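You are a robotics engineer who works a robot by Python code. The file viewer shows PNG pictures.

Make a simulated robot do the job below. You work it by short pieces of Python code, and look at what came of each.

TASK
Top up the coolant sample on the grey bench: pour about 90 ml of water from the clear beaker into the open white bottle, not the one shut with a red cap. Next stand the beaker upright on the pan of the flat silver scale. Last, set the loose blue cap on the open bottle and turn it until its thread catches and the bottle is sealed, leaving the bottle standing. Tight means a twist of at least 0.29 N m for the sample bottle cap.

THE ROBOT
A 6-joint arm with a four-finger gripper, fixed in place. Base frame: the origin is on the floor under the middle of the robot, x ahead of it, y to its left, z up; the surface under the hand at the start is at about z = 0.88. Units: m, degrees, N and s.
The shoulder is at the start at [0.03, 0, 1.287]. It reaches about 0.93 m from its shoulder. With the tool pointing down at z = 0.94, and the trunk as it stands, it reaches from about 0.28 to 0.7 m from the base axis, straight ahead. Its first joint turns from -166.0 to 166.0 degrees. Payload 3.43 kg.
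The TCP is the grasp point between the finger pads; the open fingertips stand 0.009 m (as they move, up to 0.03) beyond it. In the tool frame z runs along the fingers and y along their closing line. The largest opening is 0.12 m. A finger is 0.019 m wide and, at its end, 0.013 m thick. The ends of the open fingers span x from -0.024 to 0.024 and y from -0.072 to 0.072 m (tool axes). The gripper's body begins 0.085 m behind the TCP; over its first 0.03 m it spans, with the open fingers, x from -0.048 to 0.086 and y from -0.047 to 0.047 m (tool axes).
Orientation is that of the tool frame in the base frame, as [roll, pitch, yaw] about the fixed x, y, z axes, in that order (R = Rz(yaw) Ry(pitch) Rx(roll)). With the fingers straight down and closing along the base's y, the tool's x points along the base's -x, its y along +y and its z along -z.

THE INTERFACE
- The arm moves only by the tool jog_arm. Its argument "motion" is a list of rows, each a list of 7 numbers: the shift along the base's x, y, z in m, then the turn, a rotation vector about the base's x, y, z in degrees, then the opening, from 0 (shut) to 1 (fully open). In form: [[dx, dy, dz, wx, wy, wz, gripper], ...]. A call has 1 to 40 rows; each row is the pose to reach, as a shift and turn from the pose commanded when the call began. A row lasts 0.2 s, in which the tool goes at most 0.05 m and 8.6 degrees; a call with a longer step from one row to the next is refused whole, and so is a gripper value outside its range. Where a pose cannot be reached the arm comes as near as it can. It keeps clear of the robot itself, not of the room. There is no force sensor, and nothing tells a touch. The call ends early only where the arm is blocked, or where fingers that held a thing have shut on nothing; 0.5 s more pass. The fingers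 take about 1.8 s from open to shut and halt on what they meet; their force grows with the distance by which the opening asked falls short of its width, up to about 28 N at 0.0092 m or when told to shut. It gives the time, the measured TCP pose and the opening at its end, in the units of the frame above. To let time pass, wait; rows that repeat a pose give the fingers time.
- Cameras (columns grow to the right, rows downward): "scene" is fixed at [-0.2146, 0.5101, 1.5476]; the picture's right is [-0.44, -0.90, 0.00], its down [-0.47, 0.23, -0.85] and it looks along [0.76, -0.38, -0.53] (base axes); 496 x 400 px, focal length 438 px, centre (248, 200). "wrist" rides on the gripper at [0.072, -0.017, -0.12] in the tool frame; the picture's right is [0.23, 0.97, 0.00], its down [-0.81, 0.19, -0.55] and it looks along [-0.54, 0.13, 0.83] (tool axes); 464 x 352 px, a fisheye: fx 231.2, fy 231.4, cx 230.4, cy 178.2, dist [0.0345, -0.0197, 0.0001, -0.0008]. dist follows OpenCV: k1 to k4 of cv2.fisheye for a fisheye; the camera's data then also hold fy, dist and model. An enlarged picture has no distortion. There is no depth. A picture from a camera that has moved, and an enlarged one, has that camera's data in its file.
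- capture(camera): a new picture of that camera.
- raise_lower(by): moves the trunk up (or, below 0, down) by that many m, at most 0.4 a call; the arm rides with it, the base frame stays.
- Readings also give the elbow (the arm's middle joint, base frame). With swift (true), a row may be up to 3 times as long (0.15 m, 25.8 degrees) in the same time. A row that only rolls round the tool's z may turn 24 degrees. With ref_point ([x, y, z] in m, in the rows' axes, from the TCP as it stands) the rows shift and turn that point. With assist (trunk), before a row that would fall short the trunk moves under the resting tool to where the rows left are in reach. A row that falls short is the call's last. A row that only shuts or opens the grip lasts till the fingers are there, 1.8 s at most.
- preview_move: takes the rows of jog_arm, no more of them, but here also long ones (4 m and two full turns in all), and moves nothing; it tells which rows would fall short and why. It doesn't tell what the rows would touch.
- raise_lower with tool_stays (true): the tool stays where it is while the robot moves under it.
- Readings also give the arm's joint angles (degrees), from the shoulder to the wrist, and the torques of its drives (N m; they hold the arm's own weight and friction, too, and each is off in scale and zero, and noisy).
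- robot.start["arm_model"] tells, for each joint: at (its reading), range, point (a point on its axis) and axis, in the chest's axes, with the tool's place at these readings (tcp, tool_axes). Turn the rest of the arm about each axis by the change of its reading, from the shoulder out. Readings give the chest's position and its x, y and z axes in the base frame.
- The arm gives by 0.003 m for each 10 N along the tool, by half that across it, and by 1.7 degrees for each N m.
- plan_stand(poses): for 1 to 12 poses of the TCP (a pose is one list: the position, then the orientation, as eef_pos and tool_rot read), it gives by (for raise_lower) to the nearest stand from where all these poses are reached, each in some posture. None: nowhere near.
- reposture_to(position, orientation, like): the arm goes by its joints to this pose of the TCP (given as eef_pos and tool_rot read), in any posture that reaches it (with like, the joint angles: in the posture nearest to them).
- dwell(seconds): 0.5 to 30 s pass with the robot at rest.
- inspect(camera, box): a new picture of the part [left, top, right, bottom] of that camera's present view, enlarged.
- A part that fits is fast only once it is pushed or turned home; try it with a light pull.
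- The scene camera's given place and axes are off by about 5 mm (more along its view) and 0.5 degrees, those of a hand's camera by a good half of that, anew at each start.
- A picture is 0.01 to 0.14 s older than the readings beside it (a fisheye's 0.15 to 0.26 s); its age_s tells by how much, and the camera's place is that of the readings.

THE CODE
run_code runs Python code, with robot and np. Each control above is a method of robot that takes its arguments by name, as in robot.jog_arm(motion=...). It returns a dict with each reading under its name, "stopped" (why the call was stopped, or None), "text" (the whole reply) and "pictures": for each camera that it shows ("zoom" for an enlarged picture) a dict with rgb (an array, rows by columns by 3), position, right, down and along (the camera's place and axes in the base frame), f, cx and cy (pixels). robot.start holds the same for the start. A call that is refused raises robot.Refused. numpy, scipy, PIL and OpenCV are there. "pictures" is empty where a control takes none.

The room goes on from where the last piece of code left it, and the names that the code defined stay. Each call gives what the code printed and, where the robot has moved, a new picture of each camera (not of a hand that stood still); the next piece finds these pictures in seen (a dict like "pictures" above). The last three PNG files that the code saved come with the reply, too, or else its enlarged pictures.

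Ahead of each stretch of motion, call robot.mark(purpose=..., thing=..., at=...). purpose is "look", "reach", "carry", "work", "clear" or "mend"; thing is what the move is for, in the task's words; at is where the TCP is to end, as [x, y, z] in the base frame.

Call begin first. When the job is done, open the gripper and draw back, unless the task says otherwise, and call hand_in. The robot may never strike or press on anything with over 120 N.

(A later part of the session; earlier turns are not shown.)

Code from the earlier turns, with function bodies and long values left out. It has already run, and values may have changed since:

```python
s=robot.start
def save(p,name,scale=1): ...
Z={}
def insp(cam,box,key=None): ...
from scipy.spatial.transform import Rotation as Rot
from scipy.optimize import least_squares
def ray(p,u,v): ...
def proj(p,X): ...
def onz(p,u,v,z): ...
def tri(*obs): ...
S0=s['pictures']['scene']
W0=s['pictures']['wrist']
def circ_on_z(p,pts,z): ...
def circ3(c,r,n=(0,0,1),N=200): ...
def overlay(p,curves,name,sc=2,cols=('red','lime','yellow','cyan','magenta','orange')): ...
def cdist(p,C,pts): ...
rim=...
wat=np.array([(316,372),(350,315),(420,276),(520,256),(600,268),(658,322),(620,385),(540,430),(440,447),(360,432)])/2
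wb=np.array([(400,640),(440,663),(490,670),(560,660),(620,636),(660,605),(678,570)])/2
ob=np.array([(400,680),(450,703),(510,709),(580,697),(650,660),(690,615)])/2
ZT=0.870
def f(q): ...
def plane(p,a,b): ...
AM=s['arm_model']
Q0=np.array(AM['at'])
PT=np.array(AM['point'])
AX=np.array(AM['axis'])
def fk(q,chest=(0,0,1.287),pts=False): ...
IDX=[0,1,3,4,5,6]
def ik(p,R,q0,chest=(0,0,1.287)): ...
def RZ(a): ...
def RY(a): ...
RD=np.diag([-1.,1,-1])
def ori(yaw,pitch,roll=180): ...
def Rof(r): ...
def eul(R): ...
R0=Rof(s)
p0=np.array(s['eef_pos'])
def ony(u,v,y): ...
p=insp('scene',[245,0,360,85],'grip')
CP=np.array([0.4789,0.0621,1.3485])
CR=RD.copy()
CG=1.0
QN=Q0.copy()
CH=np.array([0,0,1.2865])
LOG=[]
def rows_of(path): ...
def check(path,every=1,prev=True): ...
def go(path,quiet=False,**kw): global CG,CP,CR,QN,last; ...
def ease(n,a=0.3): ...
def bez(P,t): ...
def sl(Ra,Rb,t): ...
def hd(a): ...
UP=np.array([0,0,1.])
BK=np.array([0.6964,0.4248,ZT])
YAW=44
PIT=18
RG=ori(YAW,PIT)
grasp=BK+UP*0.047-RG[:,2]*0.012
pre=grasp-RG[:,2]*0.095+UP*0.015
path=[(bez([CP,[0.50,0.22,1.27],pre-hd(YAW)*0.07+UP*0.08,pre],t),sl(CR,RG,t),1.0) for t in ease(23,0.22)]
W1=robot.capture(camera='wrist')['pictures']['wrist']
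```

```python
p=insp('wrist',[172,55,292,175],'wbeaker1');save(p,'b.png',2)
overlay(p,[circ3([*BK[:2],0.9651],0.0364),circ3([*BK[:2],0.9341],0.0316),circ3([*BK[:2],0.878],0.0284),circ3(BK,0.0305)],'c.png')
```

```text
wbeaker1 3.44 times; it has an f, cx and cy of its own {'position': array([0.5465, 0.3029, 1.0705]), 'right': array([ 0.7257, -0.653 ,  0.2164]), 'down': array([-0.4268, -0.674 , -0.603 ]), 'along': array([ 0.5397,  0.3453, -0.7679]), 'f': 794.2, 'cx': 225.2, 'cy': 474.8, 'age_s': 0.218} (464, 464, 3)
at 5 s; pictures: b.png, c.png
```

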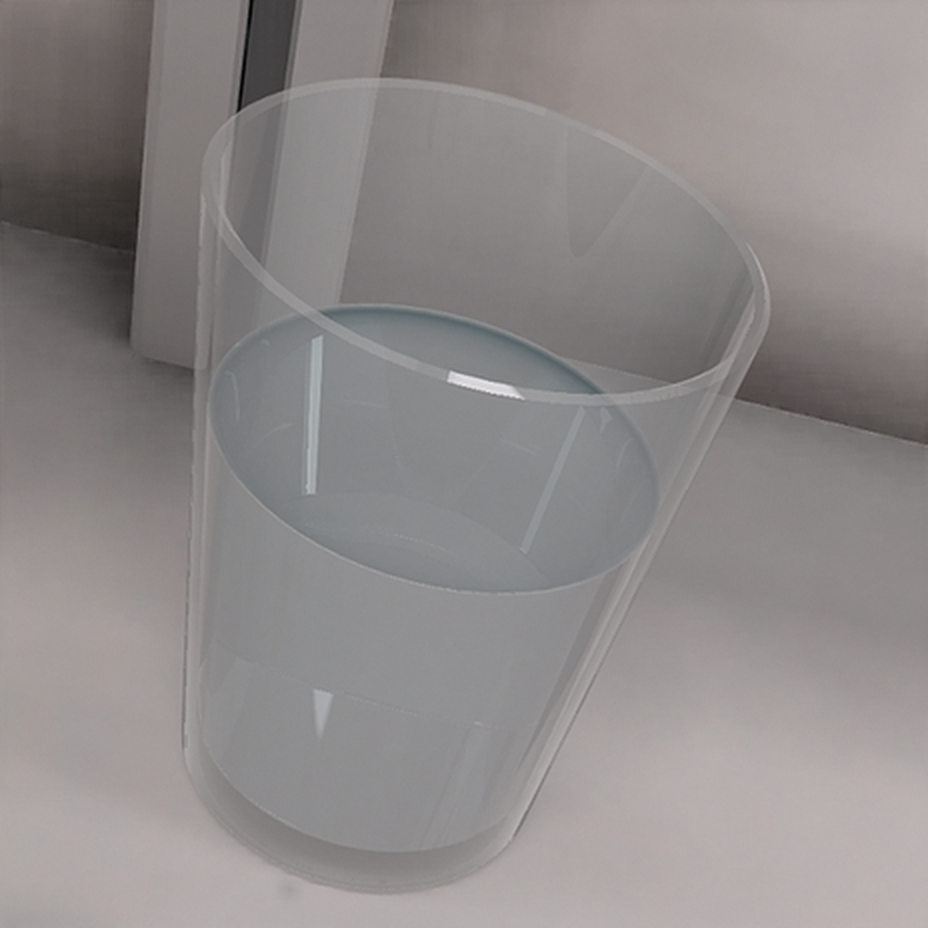

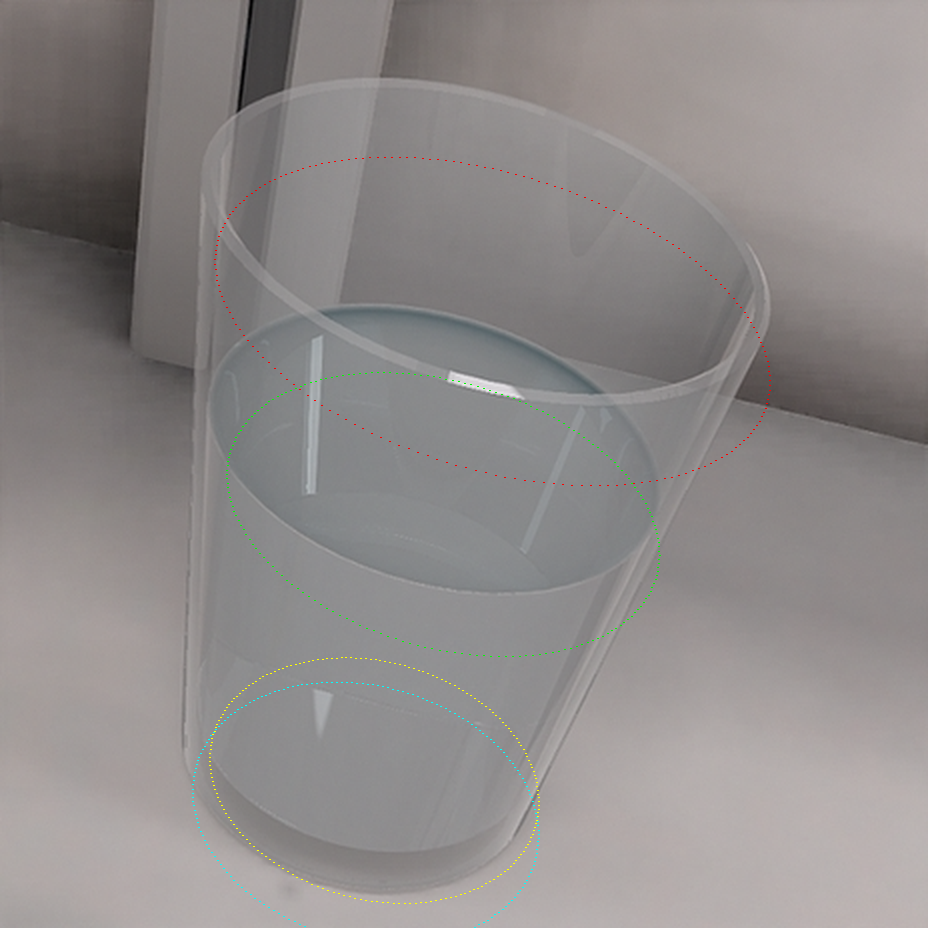

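```python
def insp(cam,box,key=None):
    r=robot.inspect(camera=cam,box=box); p=r['pictures']['zoom'];p['cam']=cam;p['CP']=CP.copy();p['CR']=CR.copy()
    if key: Z[key]=p
    return p
for k,p in Z.items():
    p['cam']='scene' if abs(p['position'][0]+0.2146)<1e-3 else 'wrist'
S0['cam']='scene';W0['cam']=W1['cam']='wrist'
save(insp('wrist',[35,95,165,270],'fingerL'),'b.png',2)
save(insp('scene',[118,185,218,265],'grip1'),'c.png',2)
save(insp('wrist',[375,140,464,235],'wink'),'d.png',2)
```

```text
at 5 s; pictures: b.png, c.png, d.png
```

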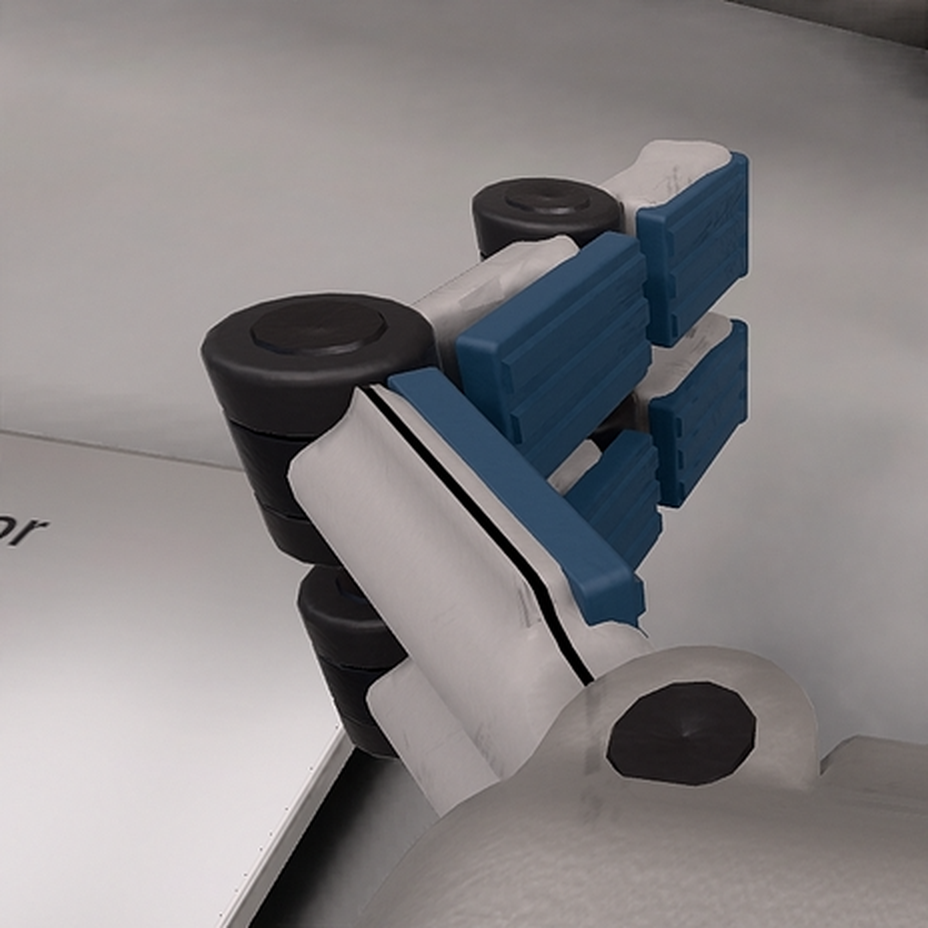

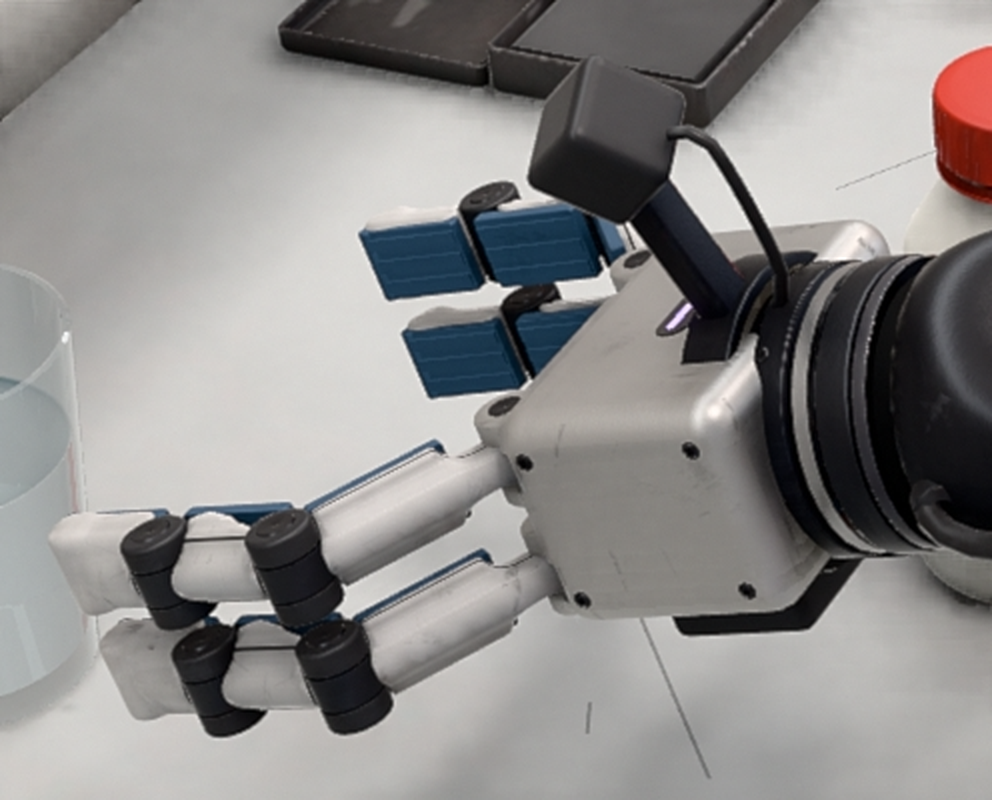

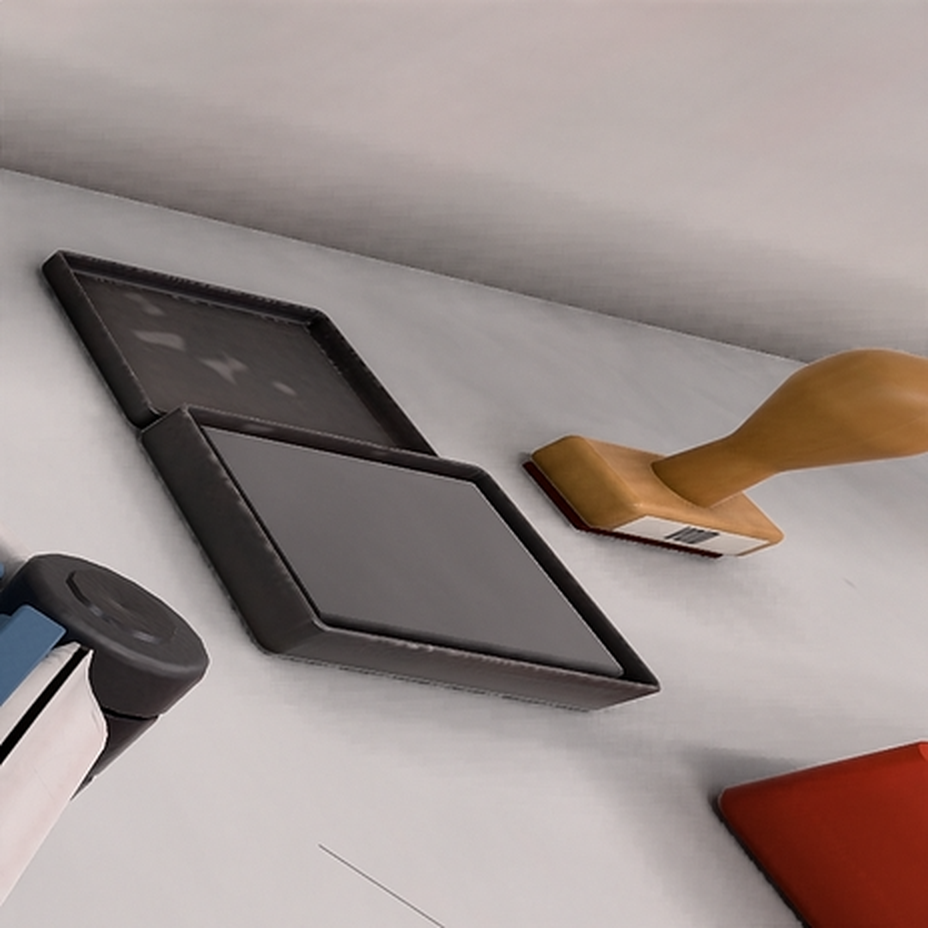

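```python
save(insp('scene',[138,138,218,202],'sink'),'b.png',2)
save(insp('wrist',[0,160,60,230],'wlogo'),'c.png',2)
save(insp('scene',[80,278,160,342],'slogo'),'d.png',2)
```

```text
at 5 s; pictures: b.png, c.png, d.png
```

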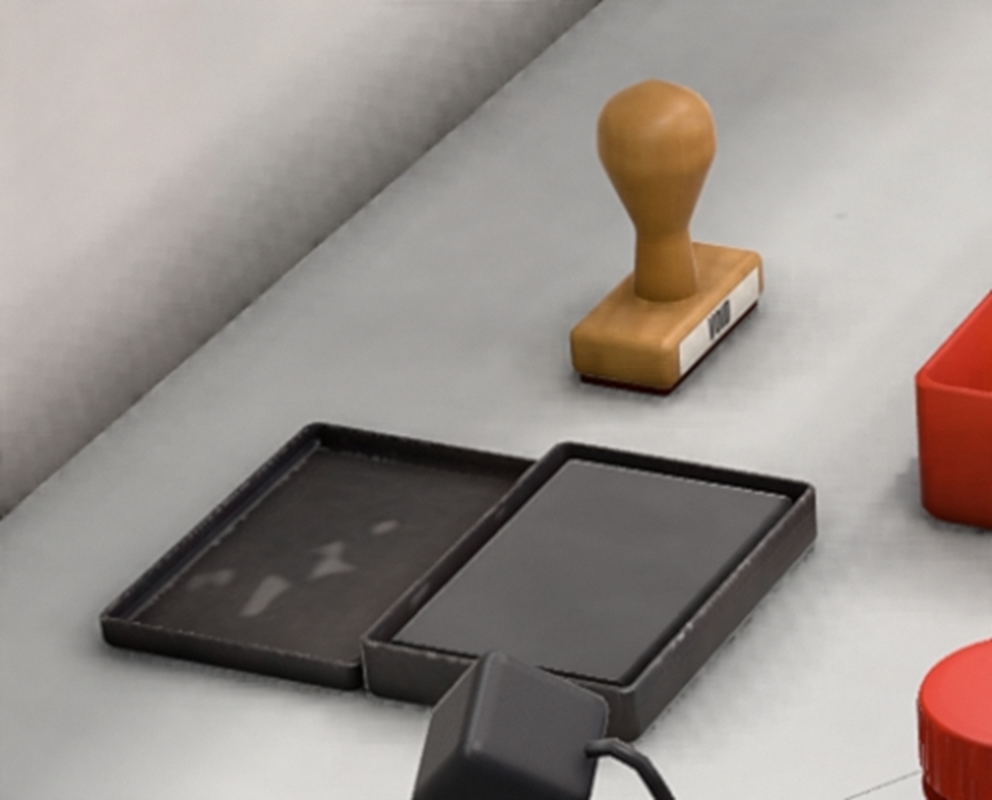

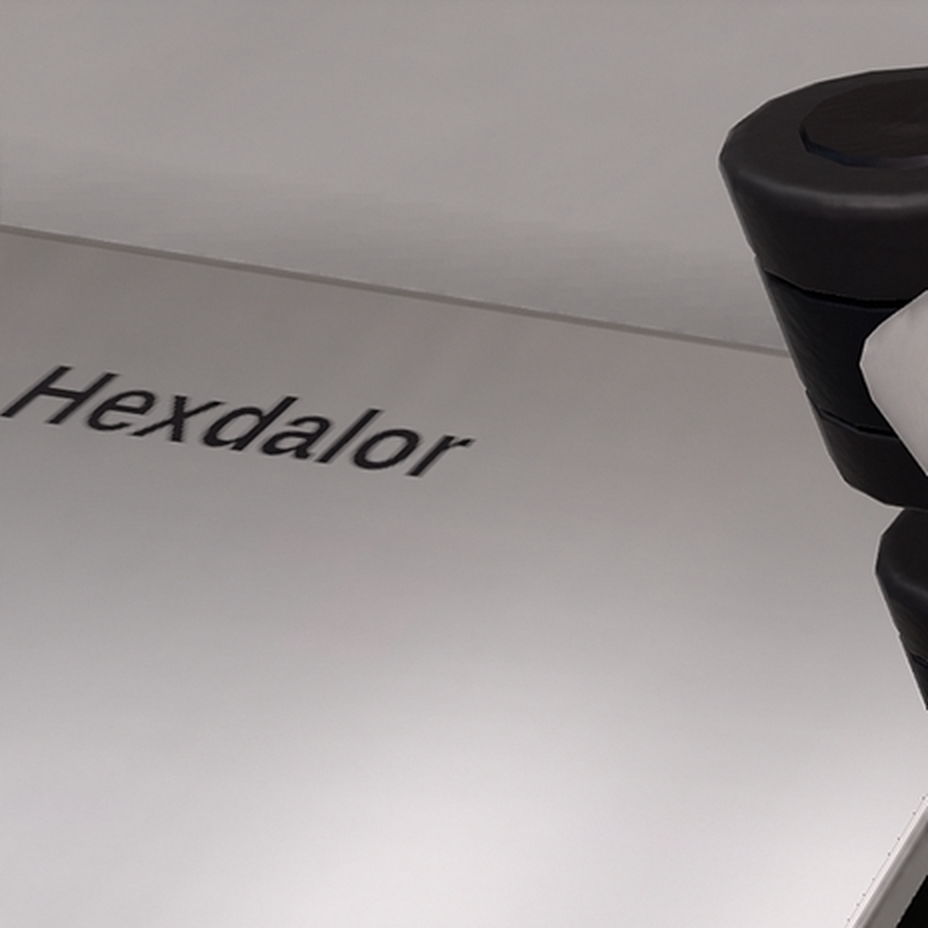

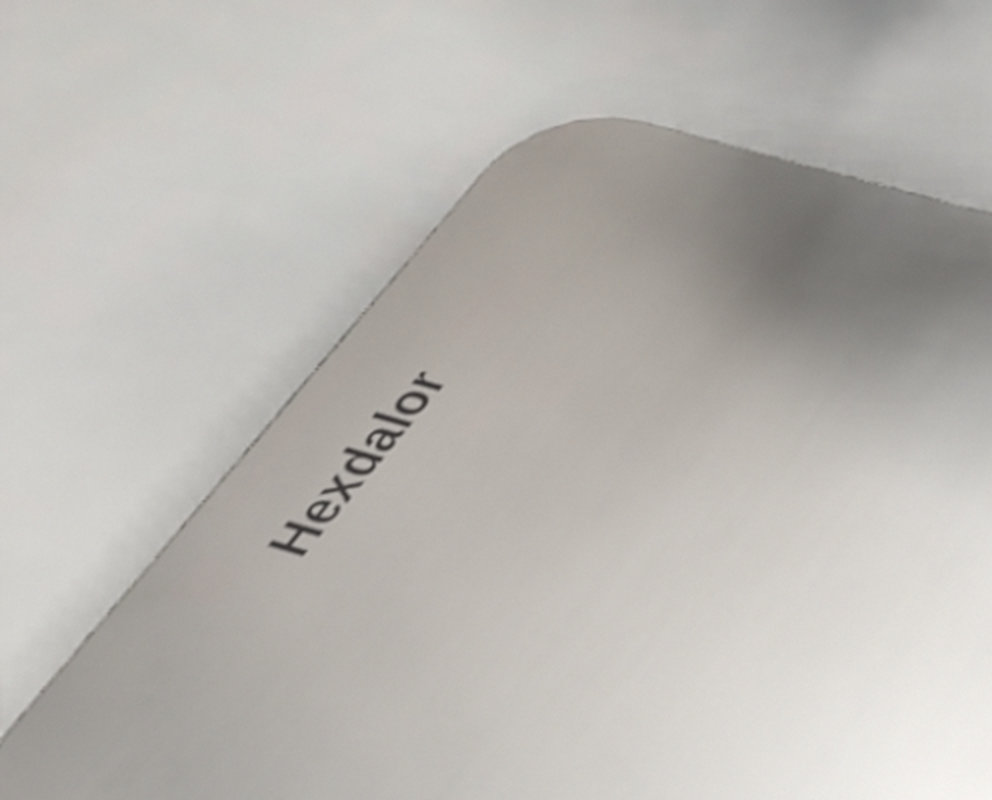

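```python
def camR(p):
    M=np.c_[p['right'],p['down'],p['along']];U,_,V=np.linalg.svd(M);return U@V
RCT=np.array(AM['tool_axes'])@camR(W0);PCT=np.array([0.0718,-0.0166,-0.1196])
def toolpose(w):
    R=camR(w)@RCT.T;return w['position']-R@PCT,R
CAL=np.zeros(12)
def cor(p,c=None):
    c=CAL if c is None else c
    d=c[:6] if abs(p['position'][0]+0.2146)<1e-3 else c[6:]
    R=camR(p);q=dict(p);q['position']=p['position']+R@d[:3];R=R@Rot.from_rotvec(d[3:]).as_matrix()
    q['right'],q['down'],q['along']=R.T;return q
def o2(k,u,v):return (k,u/2,v/2)
ST={ # name:(on bench, obs)
'mouth':(0,[o2('bottle6',516,119.5),o2('wbottle',426,591)]),
'cap':(0,[('cap',378.5,144),('wscale',81.5,208)]),
'T':(0,[('cap',182,133),('wscale',132,270)]),
'paper':(0,[o2('bottle6',795,607),('wbottle',79.5,160)]),
's1':(1,[('bottle',271,394),o2('wbottle',557,180)]),
's2':(1,[o2('bottle6',171,549),o2('wbottle',535,742)]),
's3':(1,[o2('bottle6',98,674),o2('wbottle',696,646)]),
's4':(1,[o2('bottle6',93,767),o2('wbottle',783,550)]),
's4b':(1,[o2('bottle6',782,73),o2('wbottle',291,734)]),
's5':(1,[('cap',271,315),('wscale',165,170)]),
'l1':(0,[('scale',327,252),('wscale',225,232)]),'l2':(0,[('scale',360,263),('wscale',221,202)]),'l3':(0,[('scale',367,186),('wscale',162,266)]),
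'i1':(0,[o2('wink',205,428),o2('sink',394,640)]),'i2':(0,[o2('wink',322,612),o2('sink',619,681)]),'i3':(0,[o2('wink',625,674),o2('sink',792,499)]),
'i4':(0,[o2('wink',283,387),o2('sink',385,527)]),'i5':(0,[o2('wink',692,535),o2('sink',719,320)]),'i6':(1,[o2('wink',850,582),o2('sink',840,216)]),
'i7':(1,[o2('wink',319,845),o2('grip1',836,189)]),
'lo':(0,[o2('wlogo',386,450),o2('slogo',413,400)]),'lx':(0,[o2('wlogo',177,420),o2('slogo',342,488)]),'lH':(0,[o2('wlogo',63,394),o2('slogo',293,540),('wscale',241,386)]),
'sp':(1,[o2('wbeaker1',289,890),o2('beaker6',657,673)]),
}
del ST['s4b']
TP={'finger':toolpose(W0),'grip':toolpose(W0),'fingerL':toolpose(W1),'grip1':toolpose(W1)}
# tool features: (index, sign x, sign y, view, u, v)
TF=[(0,1,1,'finger',420,220),(1,1,1,'finger',632,434),(2,1,1,'finger',392,740),(0,1,-1,'fingerL',546,195),(1,1,-1,'fingerL',319,324),(2,1,-1,'fingerL',683,733),
(0,1,1,'grip',245,463),(1,1,1,'grip',247,283),(2,1,1,'grip',449,81),(0,1,-1,'grip',853,395),(1,1,-1,'grip',876,224),(2,1,-1,'grip',716,62),
(0,1,-1,'grip1',153,531),(1,1,-1,'grip1',281,526),(2,1,-1,'grip1',503,406),(0,1,1,'grip1',489,194),(2,1,1,'grip1',637,259),
(3,1,1,'finger',222,85),(4,1,1,'finger',160,196),(4,-1,1,'finger',133,248),(3,-1,1,'finger',82,341),
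(3,1,-1,'fingerL',747,158),(4,1,-1,'fingerL',747,273),(4,-1,-1,'fingerL',747,323),(3,-1,-1,'fingerL',747,419),
(3,1,1,'grip1',360,234),(4,1,1,'grip1',386,298),(4,-1,1,'grip1',402,335),(3,-1,1,'grip1',428,397)]
TF0=np.array([[0.026,0.07,-0.02],[0.026,0.07,-0.06],[0.03,0.03,-0.09],[0.023,0.06,0.009],[0.005,0.06,0.009]])
def bundle(verbose=True):
    global CAL,ZT,PTS,TFX
    names=list(ST);X0=np.array([tri(*[(Z[k],u,v) for k,u,v in ST[n][1]])[0] for n in names])
    def f(x,show=False):
        c=x[:12];zt=x[12];T=x[13:28].reshape(5,3);X=x[28:].reshape(-1,3)
        res=[c[:3]/[0.005,0.005,0.01],c[3:6]/0.009,c[6:9]/0.003,c[9:]/0.005,[(T[3,1]-0.06)/0.0005,(T[4,1]-0.06)/0.0005,(T[3,2]-0.009)/0.0007,(T[4,2]-0.009)/0.0007]]
        C={}
        def e(k,P,u,v,sm):
            if k not in C:C[k]=cor(Z[k],c)
            o,d=ray(C[k],u,v);D=P-o;L=np.linalg.norm(D);E=D-d*(D@d);sg=np.hypot(sm,L/C[k]['f']*0.7)
            return E/sg,np.linalg.norm(E)
        for n,P in zip(names,X):
            ee=[e(k,P,u,v,0.0002) for k,u,v in ST[n][1]];res+=[a for a,b in ee]
            if ST[n][0]:res.append([(P[2]-zt)/0.0003])
            if show:print(n,P,[round(b*1000,1) for a,b in ee])
        tt=[]
        for i,sx,sy,k,u,v in TF:
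            p,R=TP[k];a,b=e(k,p+R@(T[i]*[sx,sy,1]),u/2,v/2,0.0004);res.append(a);tt.append(round(float(b)*1000,1))
        if show:print(tt)
        return np.concatenate(res)
    r=least_squares(f,np.r_[CAL,0.875,TF0.ravel(),X0.ravel()],x_scale=0.003,loss='soft_l1')
    CAL=r.x[:12];ZT=r.x[12];TFX=r.x[13:28].reshape(5,3);PTS=dict(zip(names,r.x[28:].reshape(-1,3)))
    if verbose:f(r.x,True)
    print('CAL',CAL,'ZT',ZT,'sd',np.sqrt(np.diag(np.linalg.inv(r.jac.T@r.jac)))[:13]);print(TFX)
bundle()
A=lambda l:np.array(l)/2
w_ro=A([(201,178),(212,140),(250,103),(310,83),(380,78),(460,87),(550,111),(640,152),(700,195),(750,247),(771,305),(755,355),(710,388),(650,403),(590,406),(520,399),(447,383),(380,357),(310,320),(250,275),(212,222)])
w_ri=A([(217,180),(240,128),(300,95),(380,88),(460,96),(550,120),(640,161),(700,207),(745,270),(752,310),(725,362),(660,387),(590,393),(515,387),(450,370),(380,344),(320,311),(260,263),(225,213)])
w_w=A([(212,400),(230,352),(280,317),(360,303),(450,314),(550,352),(620,410),(657,490),(640,548),(590,581),(510,593),(420,583),(330,551),(260,503),(222,450)])
w_wb=A([(205,748),(235,790),(280,823),(340,846),(400,852),(460,843),(500,822)])
w_ob=A([(184,765),(205,815),(260,860),(330,887),(390,893),(460,880),(505,850)])
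def fitbeaker():
    ps,pw=cor(Z['beaker6']),cor(Z['wbeaker1'])
    def cs(q):
        x,y,zr,rr,zw,rw,zb,rb,ro,zo,ri=q
        return circ3([x,y,zr],rr),circ3([x,y,zw],rw),circ3([x,y,zb],rb),circ3([x,y,zo],ro),circ3([x,y,zr],ri)
    def f(q):
        a,b,c,d,e=cs(q)
        return np.r_[cdist(ps,a,rim),cdist(ps,b,wat),cdist(ps,c,wb),cdist(ps,d,ob)*.5,cdist(pw,a,w_ro),cdist(pw,b,w_w),cdist(pw,c,w_wb),cdist(pw,d,w_ob)*.5,cdist(pw,e,w_ri)]
    r=least_squares(f,[0.695,0.425,0.975,0.036,0.943,0.032,0.887,0.028,0.03,0.878,0.034],x_scale=0.01);print(r.x,np.std(r.fun))
    x,y,zr,rr,zw,rw,zb,rb,ro,zo,ri=r.x
    print('vol',np.pi*(zw-zb)*(rw*rw+rw*rb+rb*rb)/3*1e6)
    overlay(ps,cs(r.x),'b.png');overlay(pw,cs(r.x),'c.png');return r.x
BF=fitbeaker()
```

```text
mouth [0.5442 0.0589 1.013 ] [np.float64(0.1), np.float64(0.1)]
cap [0.3472 0.2477 0.895 ] [np.float64(0.2), np.float64(1.5)]
T [0.3822 0.3176 0.9003] [np.float64(0.2), np.float64(1.7)]
paper [ 0.5378 -0.009   0.8808] [np.float64(0.4), np.float64(0.5)]
s1 [0.4897 0.072  0.8793] [np.float64(0.2), np.float64(0.2)]
s2 [0.6139 0.0963 0.8793] [np.float64(0.3), np.float64(0.3)]
s3 [0.5818 0.1287 0.8793] [np.float64(0.2), np.float64(0.2)]
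s4 [0.555  0.1427 0.8793] [np.float64(0.1), np.float64(0.1)]
s5 [0.3014 0.3144 0.8794] [np.float64(0.1), np.float64(1.3)]
l1 [0.3321 0.3856 0.8987] [np.float64(0.2), np.float64(0.8)]
l2 [0.314  0.3696 0.8994] [np.float64(0.4), np.float64(1.8)]
l3 [0.3718 0.3442 0.8987] [np.float64(0.2), np.float64(0.7)]
i1 [0.8996 0.2189 0.8942] [np.float64(0.9), np.float64(0.3)]
i2 [0.8559 0.178  0.8955] [np.float64(0.1), np.float64(0.0)]
i3 [0.9251 0.1076 0.8932] [np.float64(0.2), np.float64(0.1)]
i4 [0.9722 0.1994 0.8839] [np.float64(0.0), np.float64(0.0)]
i5 [1.031  0.0876 0.8906] [np.float64(0.5), np.float64(0.1)]
i6 [1.0981 0.0269 0.8793] [np.float64(0.6), np.float64(0.1)]
i7 [0.8047 0.1536 0.8794] [np.float64(0.3), np.float64(0.2)]
lo [0.4766 0.4709 0.9001] [np.float64(0.2), np.float64(0.2)]
lx [0.4627 0.485  0.8999] [np.float64(0.3), np.float64(0.3)]
lH [0.4553 0.494  0.8995] [np.float64(0.4), np.float64(0.2), np.float64(2.3)]
sp [0.6639 0.4084 0.8796] [np.float64(0.4), np.float64(0.9)]
[0.4, 0.3, 0.2, 0.1, 0.1, 0.3, 0.2, 0.3, 0.3, 1.0, 0.9, 0.3, 0.5, 0.7, 0.8, 0.5, 0.6, 0.5, 0.2, 0.3, 0.1, 0.3, 0.5, 0.1, 0.5, 0.1, 0.5, 0.3, 0.6]
CAL [-0.0037 -0.0051  0.0013  0.0022  0.0024 -0.0047  0.0003  0.0025 -0.004  -0.002  -0.0004 -0.0005] ZT 0.8793370260652823 sd [0.0016 0.0021 0.0009 0.0019 0.0015 0.0015 0.0003 0.0005 0.0009 0.0013 0.0015 0.0016 0.0009]
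[[ 0.0248  0.0727 -0.0243]
 [ 0.0248  0.0735 -0.0581]
 [ 0.0251  0.0309 -0.0913]
 [ 0.0233  0.0602  0.0064]
 [ 0.0048  0.0603  0.0067]]
[0.6914 0.4242 0.9757 0.0362 0.9449 0.0317 0.8894 0.0283 0.0299 0.8811 0.0339] 1.0127507656876553
vol 157.26954059568786
at 5 s; pictures: b.png, c.png
```

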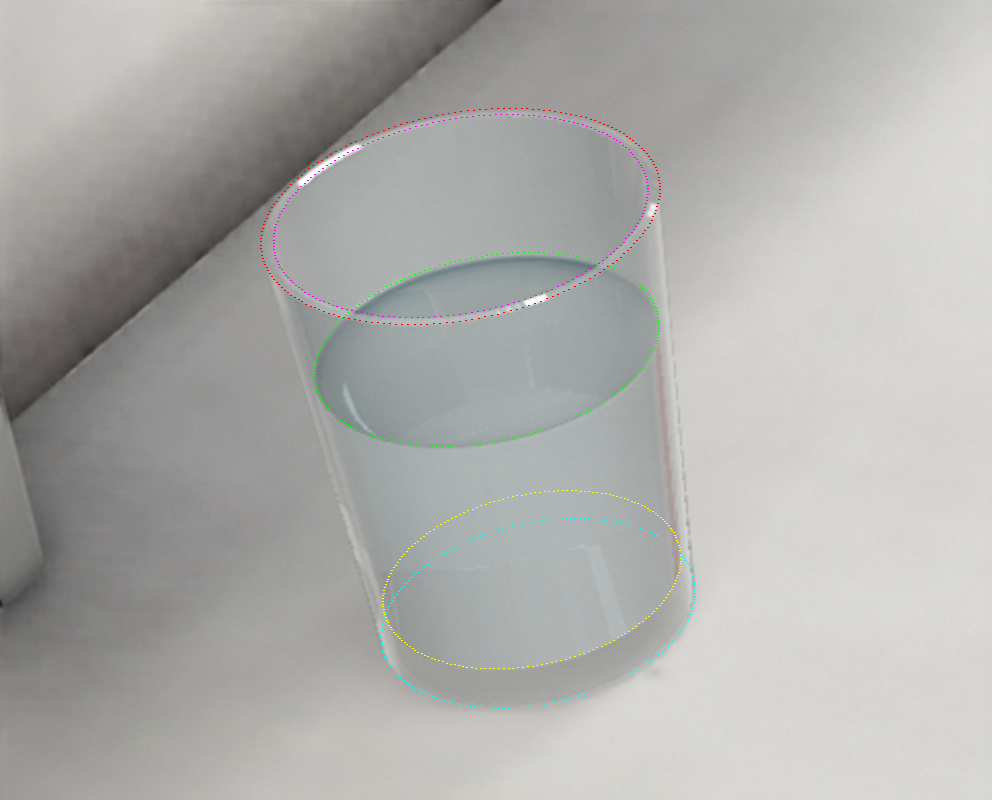

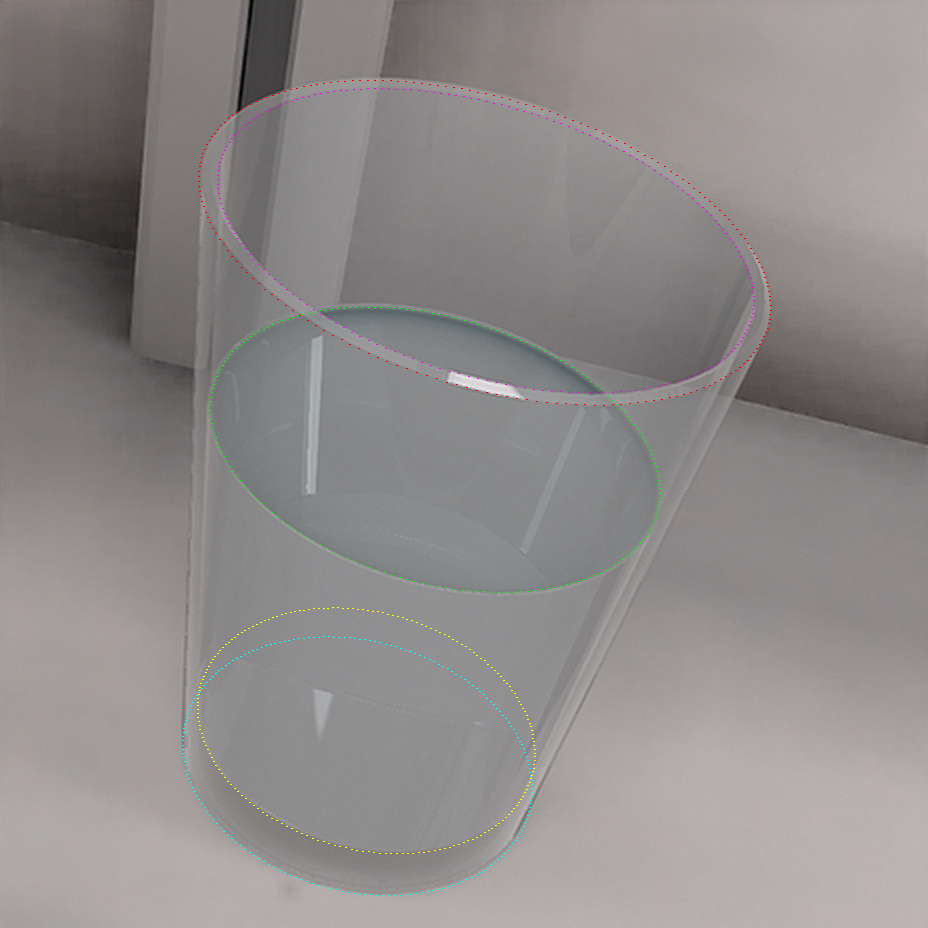

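```python
BK=np.array([BF[0],BF[1],0.880])
print('true-cmd',toolpose(W1)[0]-CP, Rot.from_matrix(toolpose(W1)[1]@CR.T).as_rotvec(degrees=True))
grasp=BK+UP*0.040-RG[:,2]*0.013
robot.mark(purpose='reach',thing='clear beaker',at=[float(v) for v in grasp])
path=[(bez([CP,grasp-RG[:,2]*0.05,grasp],t),RG,1.0) for t in ease(7,0.4)]
path[-2]=(path[-2][0],RG,0.92);path[-1]=(path[-1][0],RG,0.82)
path+=[(grasp,RG,0.0)]
check(path,3,prev=False)
r=go(path)
W2=robot.capture(camera='wrist')['pictures']['wrist']
print('true-cmd',toolpose(W2)[0]-CP, Rot.from_matrix(toolpose(W2)[1]@CR.T).as_rotvec(degrees=True))
save(insp('scene',[72,195,172,275],'sgr2'),'b.png',2)
```

```text
true-cmd [0.0008 0.0007 0.0004] [ 0.2122  0.0058 -0.1191]
0 [0.624 0.355 0.964] [-24.  74.   0.  92. 158.  59.   6.] err 0.0 wrist [0.455 0.192 1.04 ] step 0.002 0.0
3 [0.658 0.391 0.937] [-26.  81.   0.  77. 158.  51.   8.] err 0.0 wrist [0.488 0.227 1.014] step 0.023 0.0
6 [0.683 0.416 0.924] [-28.  87.   0.  64. 158.  45.  11.] err 0.0 wrist [0.513 0.252 1.001] step 0.002 0.0
7 [0.683 0.416 0.924] [-28.  87.   0.  64. 158.  45.  11.] err 0.0 wrist [0.513 0.252 1.001] step 0.0 0.0
time_s: 8.0
eef_pos: [0.682, 0.4169, 0.9247]
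tool_rot: [-179.2, -72.1, 43.4]
grip_width: 0.066
joint angles: [-27.6, 86.8, 0.0, 64.4, 157.4, 44.9, 11.5]
joint torques: [-0.25, -28.36, 0.7, -7.48, 0.36, 2.34, -0.03]
elbow: [0.3468, 0.1642, 1.2707]
joints allow a turn about the tool's z of: [160.0, -180.0]
trunk travel left (down, up): [-0.198, 0.242]
chest position: [-0.0012, -0.0013, 1.2879]
chest axes: [[1.0, 0.0, 0.0], [0.0, 1.0, 0.0], [0.0, 0.0, 1.0]]
stopped None | cmd [0.6825 0.4157 0.924 ] meas-cmd [-0.0005  0.0012  0.0007] [0.25 0.1  0.16] grip 0.066
true-cmd [0.0007 0.0006 0.0021] [0.1773 0.15   0.1051]
at 8 s; pictures: scene, wrist, b.png
```

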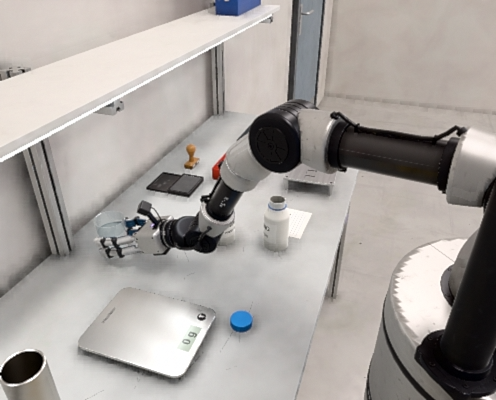

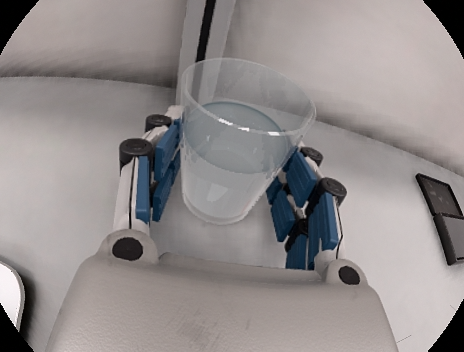

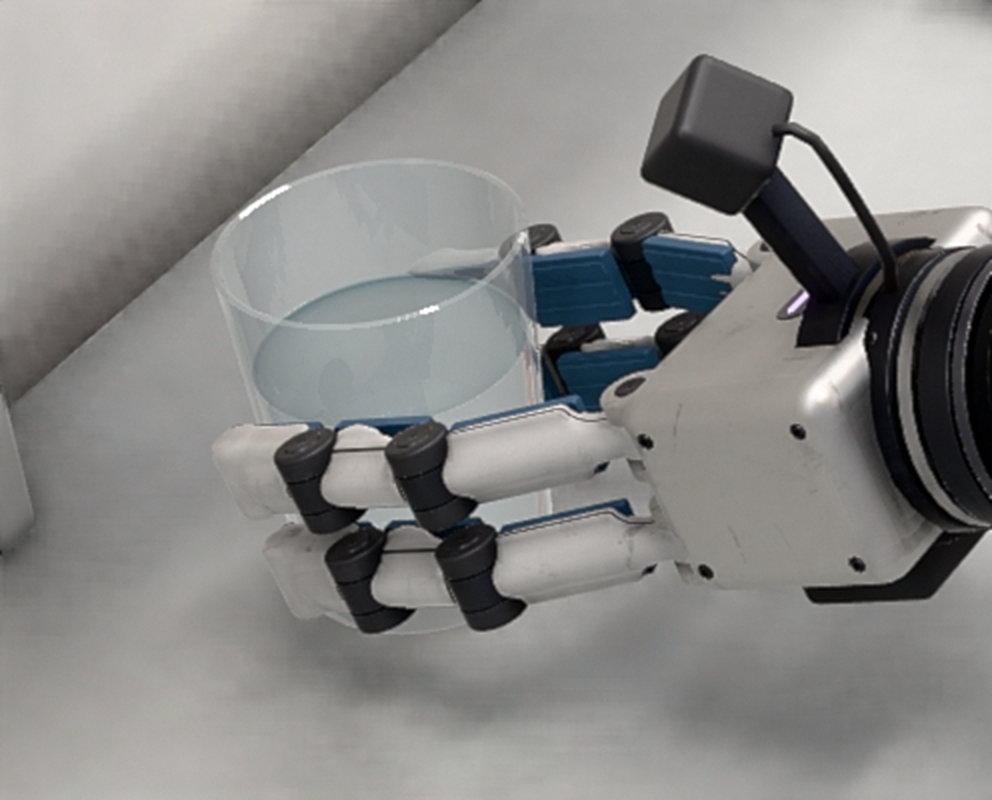

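```python
BOX=[165,50,335,230]
p=insp('wrist',BOX,'wb2');save(p,'b.png',2)
x,y,zr,rr,zw,rw,zb,rb,ro,zo,ri=BF
overlay(cor(p),[circ3([x,y,zr],rr),circ3([x,y,zw],rw),circ3([x,y,zb],rb),circ3([x,y,zo],ro),circ3([x,y,zr],ri)],'c.png')
HI=zr-zb;RI=ri;RB=rb;RO=rr;HB=zr-0.880
def vol_plane(h0,th):
    # volume (ml) under a level surface that meets the axis h0 above the inner floor, beaker tilted th
    z=(np.arange(2000)+.5)/2000*HI;r=RB+(RI-RB)*z/HI
    d=np.clip((z-h0)/max(np.tan(np.radians(th)),1e-6)/r,-1,1)
    return (r*r*(np.arccos(d)-d*np.sqrt(1-d*d))).sum()*HI/2000*1e6
def keep(th,head=0):return vol_plane(HI-RI*np.tan(np.radians(th))+head/np.cos(np.radians(th)),th)
for th in range(36,76,2):print(th,round(keep(th),1),round(keep(th,0.001),1),round(keep(th,0.002),1))
```

```text
36 179.8 183.9 187.9
38 174.0 178.2 182.3
40 168.0 172.2 176.4
42 161.6 165.9 170.3
44 154.9 159.4 163.8
46 147.9 152.4 157.0
48 140.4 145.1 149.8
50 132.4 137.3 142.1
52 123.9 128.9 133.9
54 114.7 119.9 125.0
56 105.0 110.2 115.5
58 95.2 100.4 105.7
60 85.4 90.6 95.8
62 76.0 81.0 86.1
64 66.9 71.7 76.7
66 58.1 62.8 67.6
68 49.8 54.3 58.9
70 41.9 46.2 50.6
72 34.5 38.5 42.8
74 27.6 31.4 35.4
at 8 s; pictures: b.png, c.png
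```

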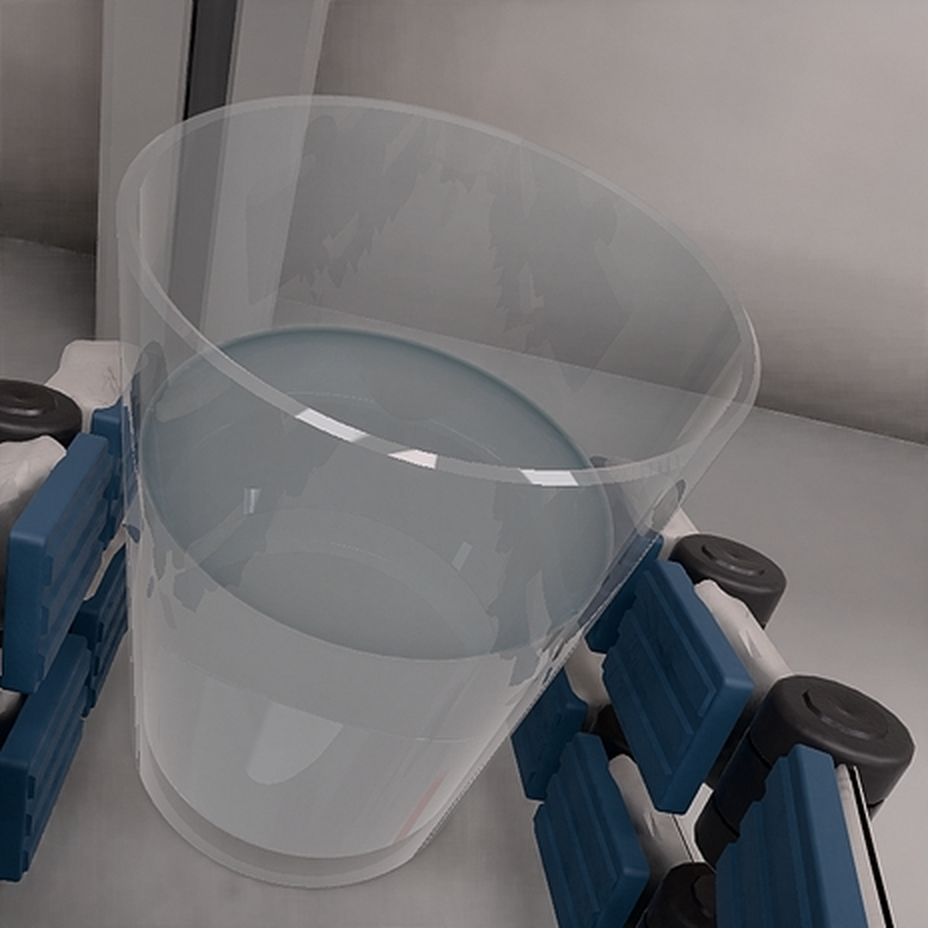

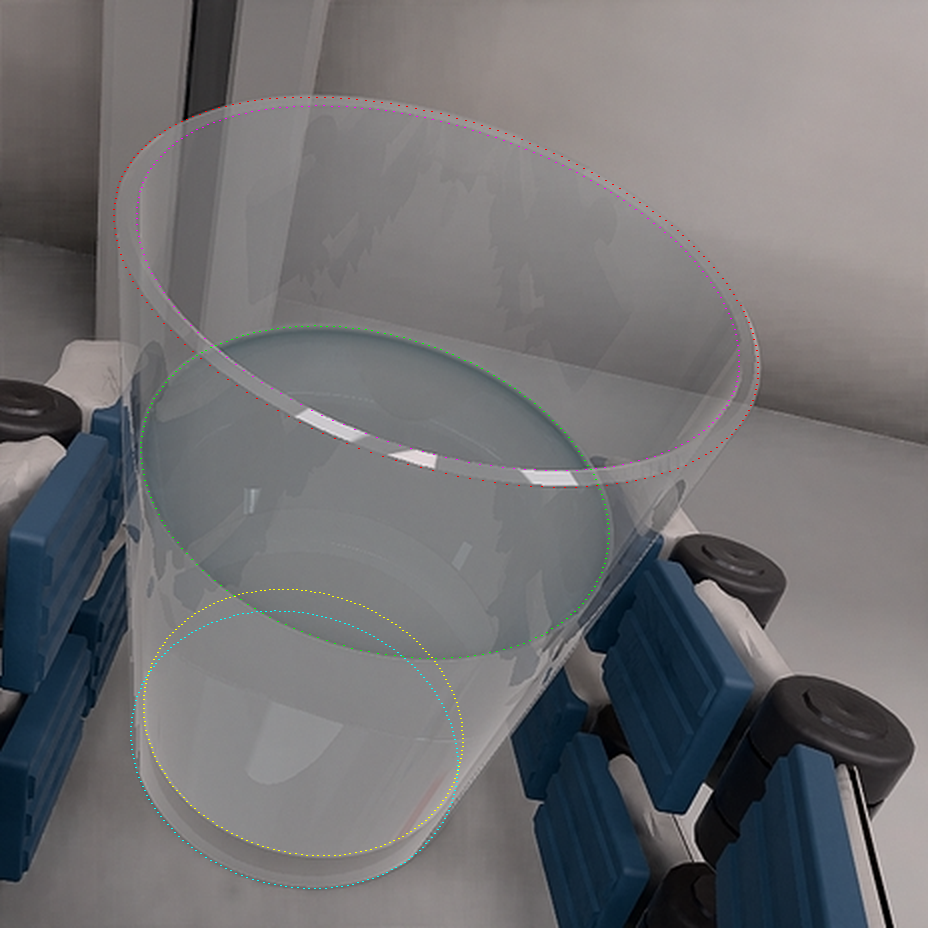

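```python
tp,tR=toolpose(W2)
RIM_T=tR.T@(np.array([x,y,zr])-tp); AX_T=tR.T@UP
print(RIM_T,AX_T)
MO=PTS['mouth'].copy();RED=tri((cor(S0),221.5,194),(cor(W0),262,152))[0];print(MO,RED)
AZ=30
def lip_of(p,R):
    a=R@AX_T;d=-(UP-a*(a@UP));d=d/np.linalg.norm(d) if np.linalg.norm(d)>0.05 else hd(AZ)
    return p+R@RIM_T+RO*d
def pourpose(th,u,h):
    R=ori(AZ,PIT+th);return MO+hd(AZ)*u+UP*h-lip_of(np.zeros(3),R),R
def held_pts():
    P=[circ3(RIM_T-AX_T*s_,RO-(RO-0.030)*s_/HB,AX_T,60) for s_ in np.linspace(0,HB,49)]
    P.append(np.array([[a,b,c] for a in np.linspace(-0.025,0.025,5) for b in(-0.055,-0.033,0.033,0.055) for c in np.linspace(-0.09,0.028,8)]))
    P.append(np.array([[a,b,c] for a in np.linspace(-0.05,0.05,5) for b in np.linspace(-0.05,0.05,5) for c in np.linspace(-0.3,-0.085,10)]))
    return np.vstack(P)
prof=np.vstack([np.linspace(a,b,20) for a,b in zip([(0,0),(0.019,0),(0.019,-0.016),(0.0225,-0.017),(0.0225,-0.022),(0.031,-0.04)],[(0.019,0),(0.019,-0.016),(0.0225,-0.017),(0.0225,-0.022),(0.031,-0.04),(0.031,-0.134)])])
from scipy.spatial import cKDTree
PTREE=cKDTree(prof)
def clear(p,R,c):
    P=held_pts()@R.T+p-c;return PTREE.query(np.c_[np.hypot(P[:,0],P[:,1]),P[:,2]])[0].min()
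pe,Re=pourpose(30,-0.016,0.032)
path=[]
for t in ease(28,0.35):
    p=bez([CP,CP+UP*0.16,[0.52,0.34,1.13],[0.43,0.10,1.09],pe],t)
    k=np.clip((t-0.55)/0.45,0,1);k=k*k*(2-k)
    path.append((p,ori(YAW+(AZ-YAW)*t*t*(3-2*t),PIT+30*k),0.0))
print([(round(clear(p,R,MO),3).item(),round(clear(p,R,RED),3).item()) for p,R,g in path])
def sched(th): return np.interp(th,[30,36,42,65],[-0.016,-0.010,-0.007,-0.006]),np.interp(th,[30,42,52,65],[0.032,0.019,0.0145,0.011])
pp=[(*pourpose(th,*sched(th)),0.0) for th in range(34,70,4)]
print([round(clear(p,R,MO),4).item() for p,R,g in pp])
check(path+pp,2)
```

```text
[ 0.0507 -0.0002 -0.0044] [ 0.9511 -0.004  -0.3088]
[0.5442 0.0589 1.013 ] [0.6195 0.1689 1.0153]
[(0.089, 0.053), (0.089, 0.053), (0.089, 0.053), (0.09, 0.053), (0.093, 0.054), (0.1, 0.057), (0.106, 0.065), (0.115, 0.075), (0.126, 0.081), (0.135, 0.087), (0.139, 0.089), (0.14, 0.092), (0.136, 0.089), (0.127, 0.078), (0.115, 0.066), (0.106, 0.064), (0.084, 0.074), (0.057, 0.086), (0.034, 0.101), (0.028, 0.114), (0.031, 0.123), (0.026, 0.126), (0.022, 0.128), (0.019, 0.129), (0.017, 0.13), (0.016, 0.13), (0.015, 0.13), (0.015, 0.13)]
[0.0114, 0.0081, 0.0052, 0.0053, 0.0052, 0.0051, 0.0054, 0.0055, 0.0058]
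0 [0.683 0.416 0.924] [-28.  87.   0.  64. 158.  45.  11.] err 0.0 wrist [0.513 0.252 1.001] step 0.0 0.0
2 [0.682 0.416 0.932] [-28.  86.   0.  66. 158.  45.  11.] err 0.0 wrist [0.513 0.252 1.008] step 0.005 0.0
4 [0.68  0.414 0.955] [-28.  81.   0.  70. 158.  45.  11.] err 0.0 wrist [0.51  0.251 1.032] step 0.014 0.1
6 [0.669 0.408 0.994] [-28.  74.   0.  79. 159.  47.   9.] err 0.0 wrist [0.498 0.246 1.07 ] step 0.022 0.3
8 [0.643 0.389 1.035] [-28.  66.   0.  92. 162.  50.   7.] err 0.0 wrist [0.468 0.231 1.112] step 0.027 0.7
10 [0.606 0.356 1.066] [-27.  57.   0. 106. 165.  56.   4.] err 0.0 wrist [0.426 0.204 1.143] step 0.03 1.0
12 [0.565 0.31  1.085] [-25.  51.   0. 120. 166.  63.   2.] err 0.0 wrist [0.38  0.165 1.161] step 0.033 1.1
14 [0.526 0.254 1.091] [-21.  48.   0. 132. 165.  72.   0.] err 0.0 wrist [0.335 0.116 1.167] step 0.035 1.1
16 [0.494 0.191 1.087] [-13.  46.   0. 141. 160.  75.  -2.] err 0.0 wrist [0.301 0.063 1.177] step 0.036 2.6
18 [0.472 0.126 1.074] [ -3.  42.   0. 145. 153.  68.  -4.] err 0.0 wrist [0.288 0.012 1.195] step 0.034 4.4
20 [0.464 0.071 1.055] [  6.  39.   0. 145. 145.  55.  -3.] err 0.0 wrist [ 0.295 -0.028  1.208] step 0.027 4.3
22 [0.467 0.037 1.039] [ 10.  39.   0. 141. 139.  46.  -0.] err 0.0 wrist [ 0.313 -0.052  1.212] step 0.016 2.7
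24 [0.471 0.022 1.029] [ 12.  40.   0. 138. 136.  41.   2.] err 0.0 wrist [ 0.325 -0.063  1.211] step 0.007 1.1
26 [0.473 0.018 1.026] [ 12.  40.   0. 138. 136.  40.   3.] err 0.0 wrist [ 0.329 -0.065  1.21 ] step 0.001 0.2
28 [0.476 0.019 1.026] [ 10.  38.   0. 136. 134.  34.   7.] err 0.0 wrist [ 0.344 -0.057  1.222] step 0.003 4.0
30 [0.479 0.021 1.027] [  7.  36.   0. 132. 124.  21.  21.] err 0.0 wrist [ 0.372 -0.041  1.242] step 0.002 4.0
32 [0.479 0.021 1.033] [  4.  34.   0. 127.  87.  12.  61.] err 0.0 wrist [ 0.399 -0.026  1.263] step 0.003 4.0
34 [0.481 0.022 1.04 ] [  1.  34.   0. 121.  29.  15. 121.] err 0.0 wrist [ 0.429 -0.008  1.281] step 0.004 4.0
36 [0.483 0.023 1.047] [ -1.  35.   0. 114.   7.  26. 145.] err 0.0 wrist [0.461 0.01  1.294] step 0.004 4.0
would fall short: row 13, 14 (row 13: joint 4 at its end (1 is at the shoulder); short by 0.01 m and 1.0 degrees; another posture of the arm reaches the last pose; with assist the robot looks for a place from which the rows are in reach)
at 8 s; pictures: scene, wrist
```

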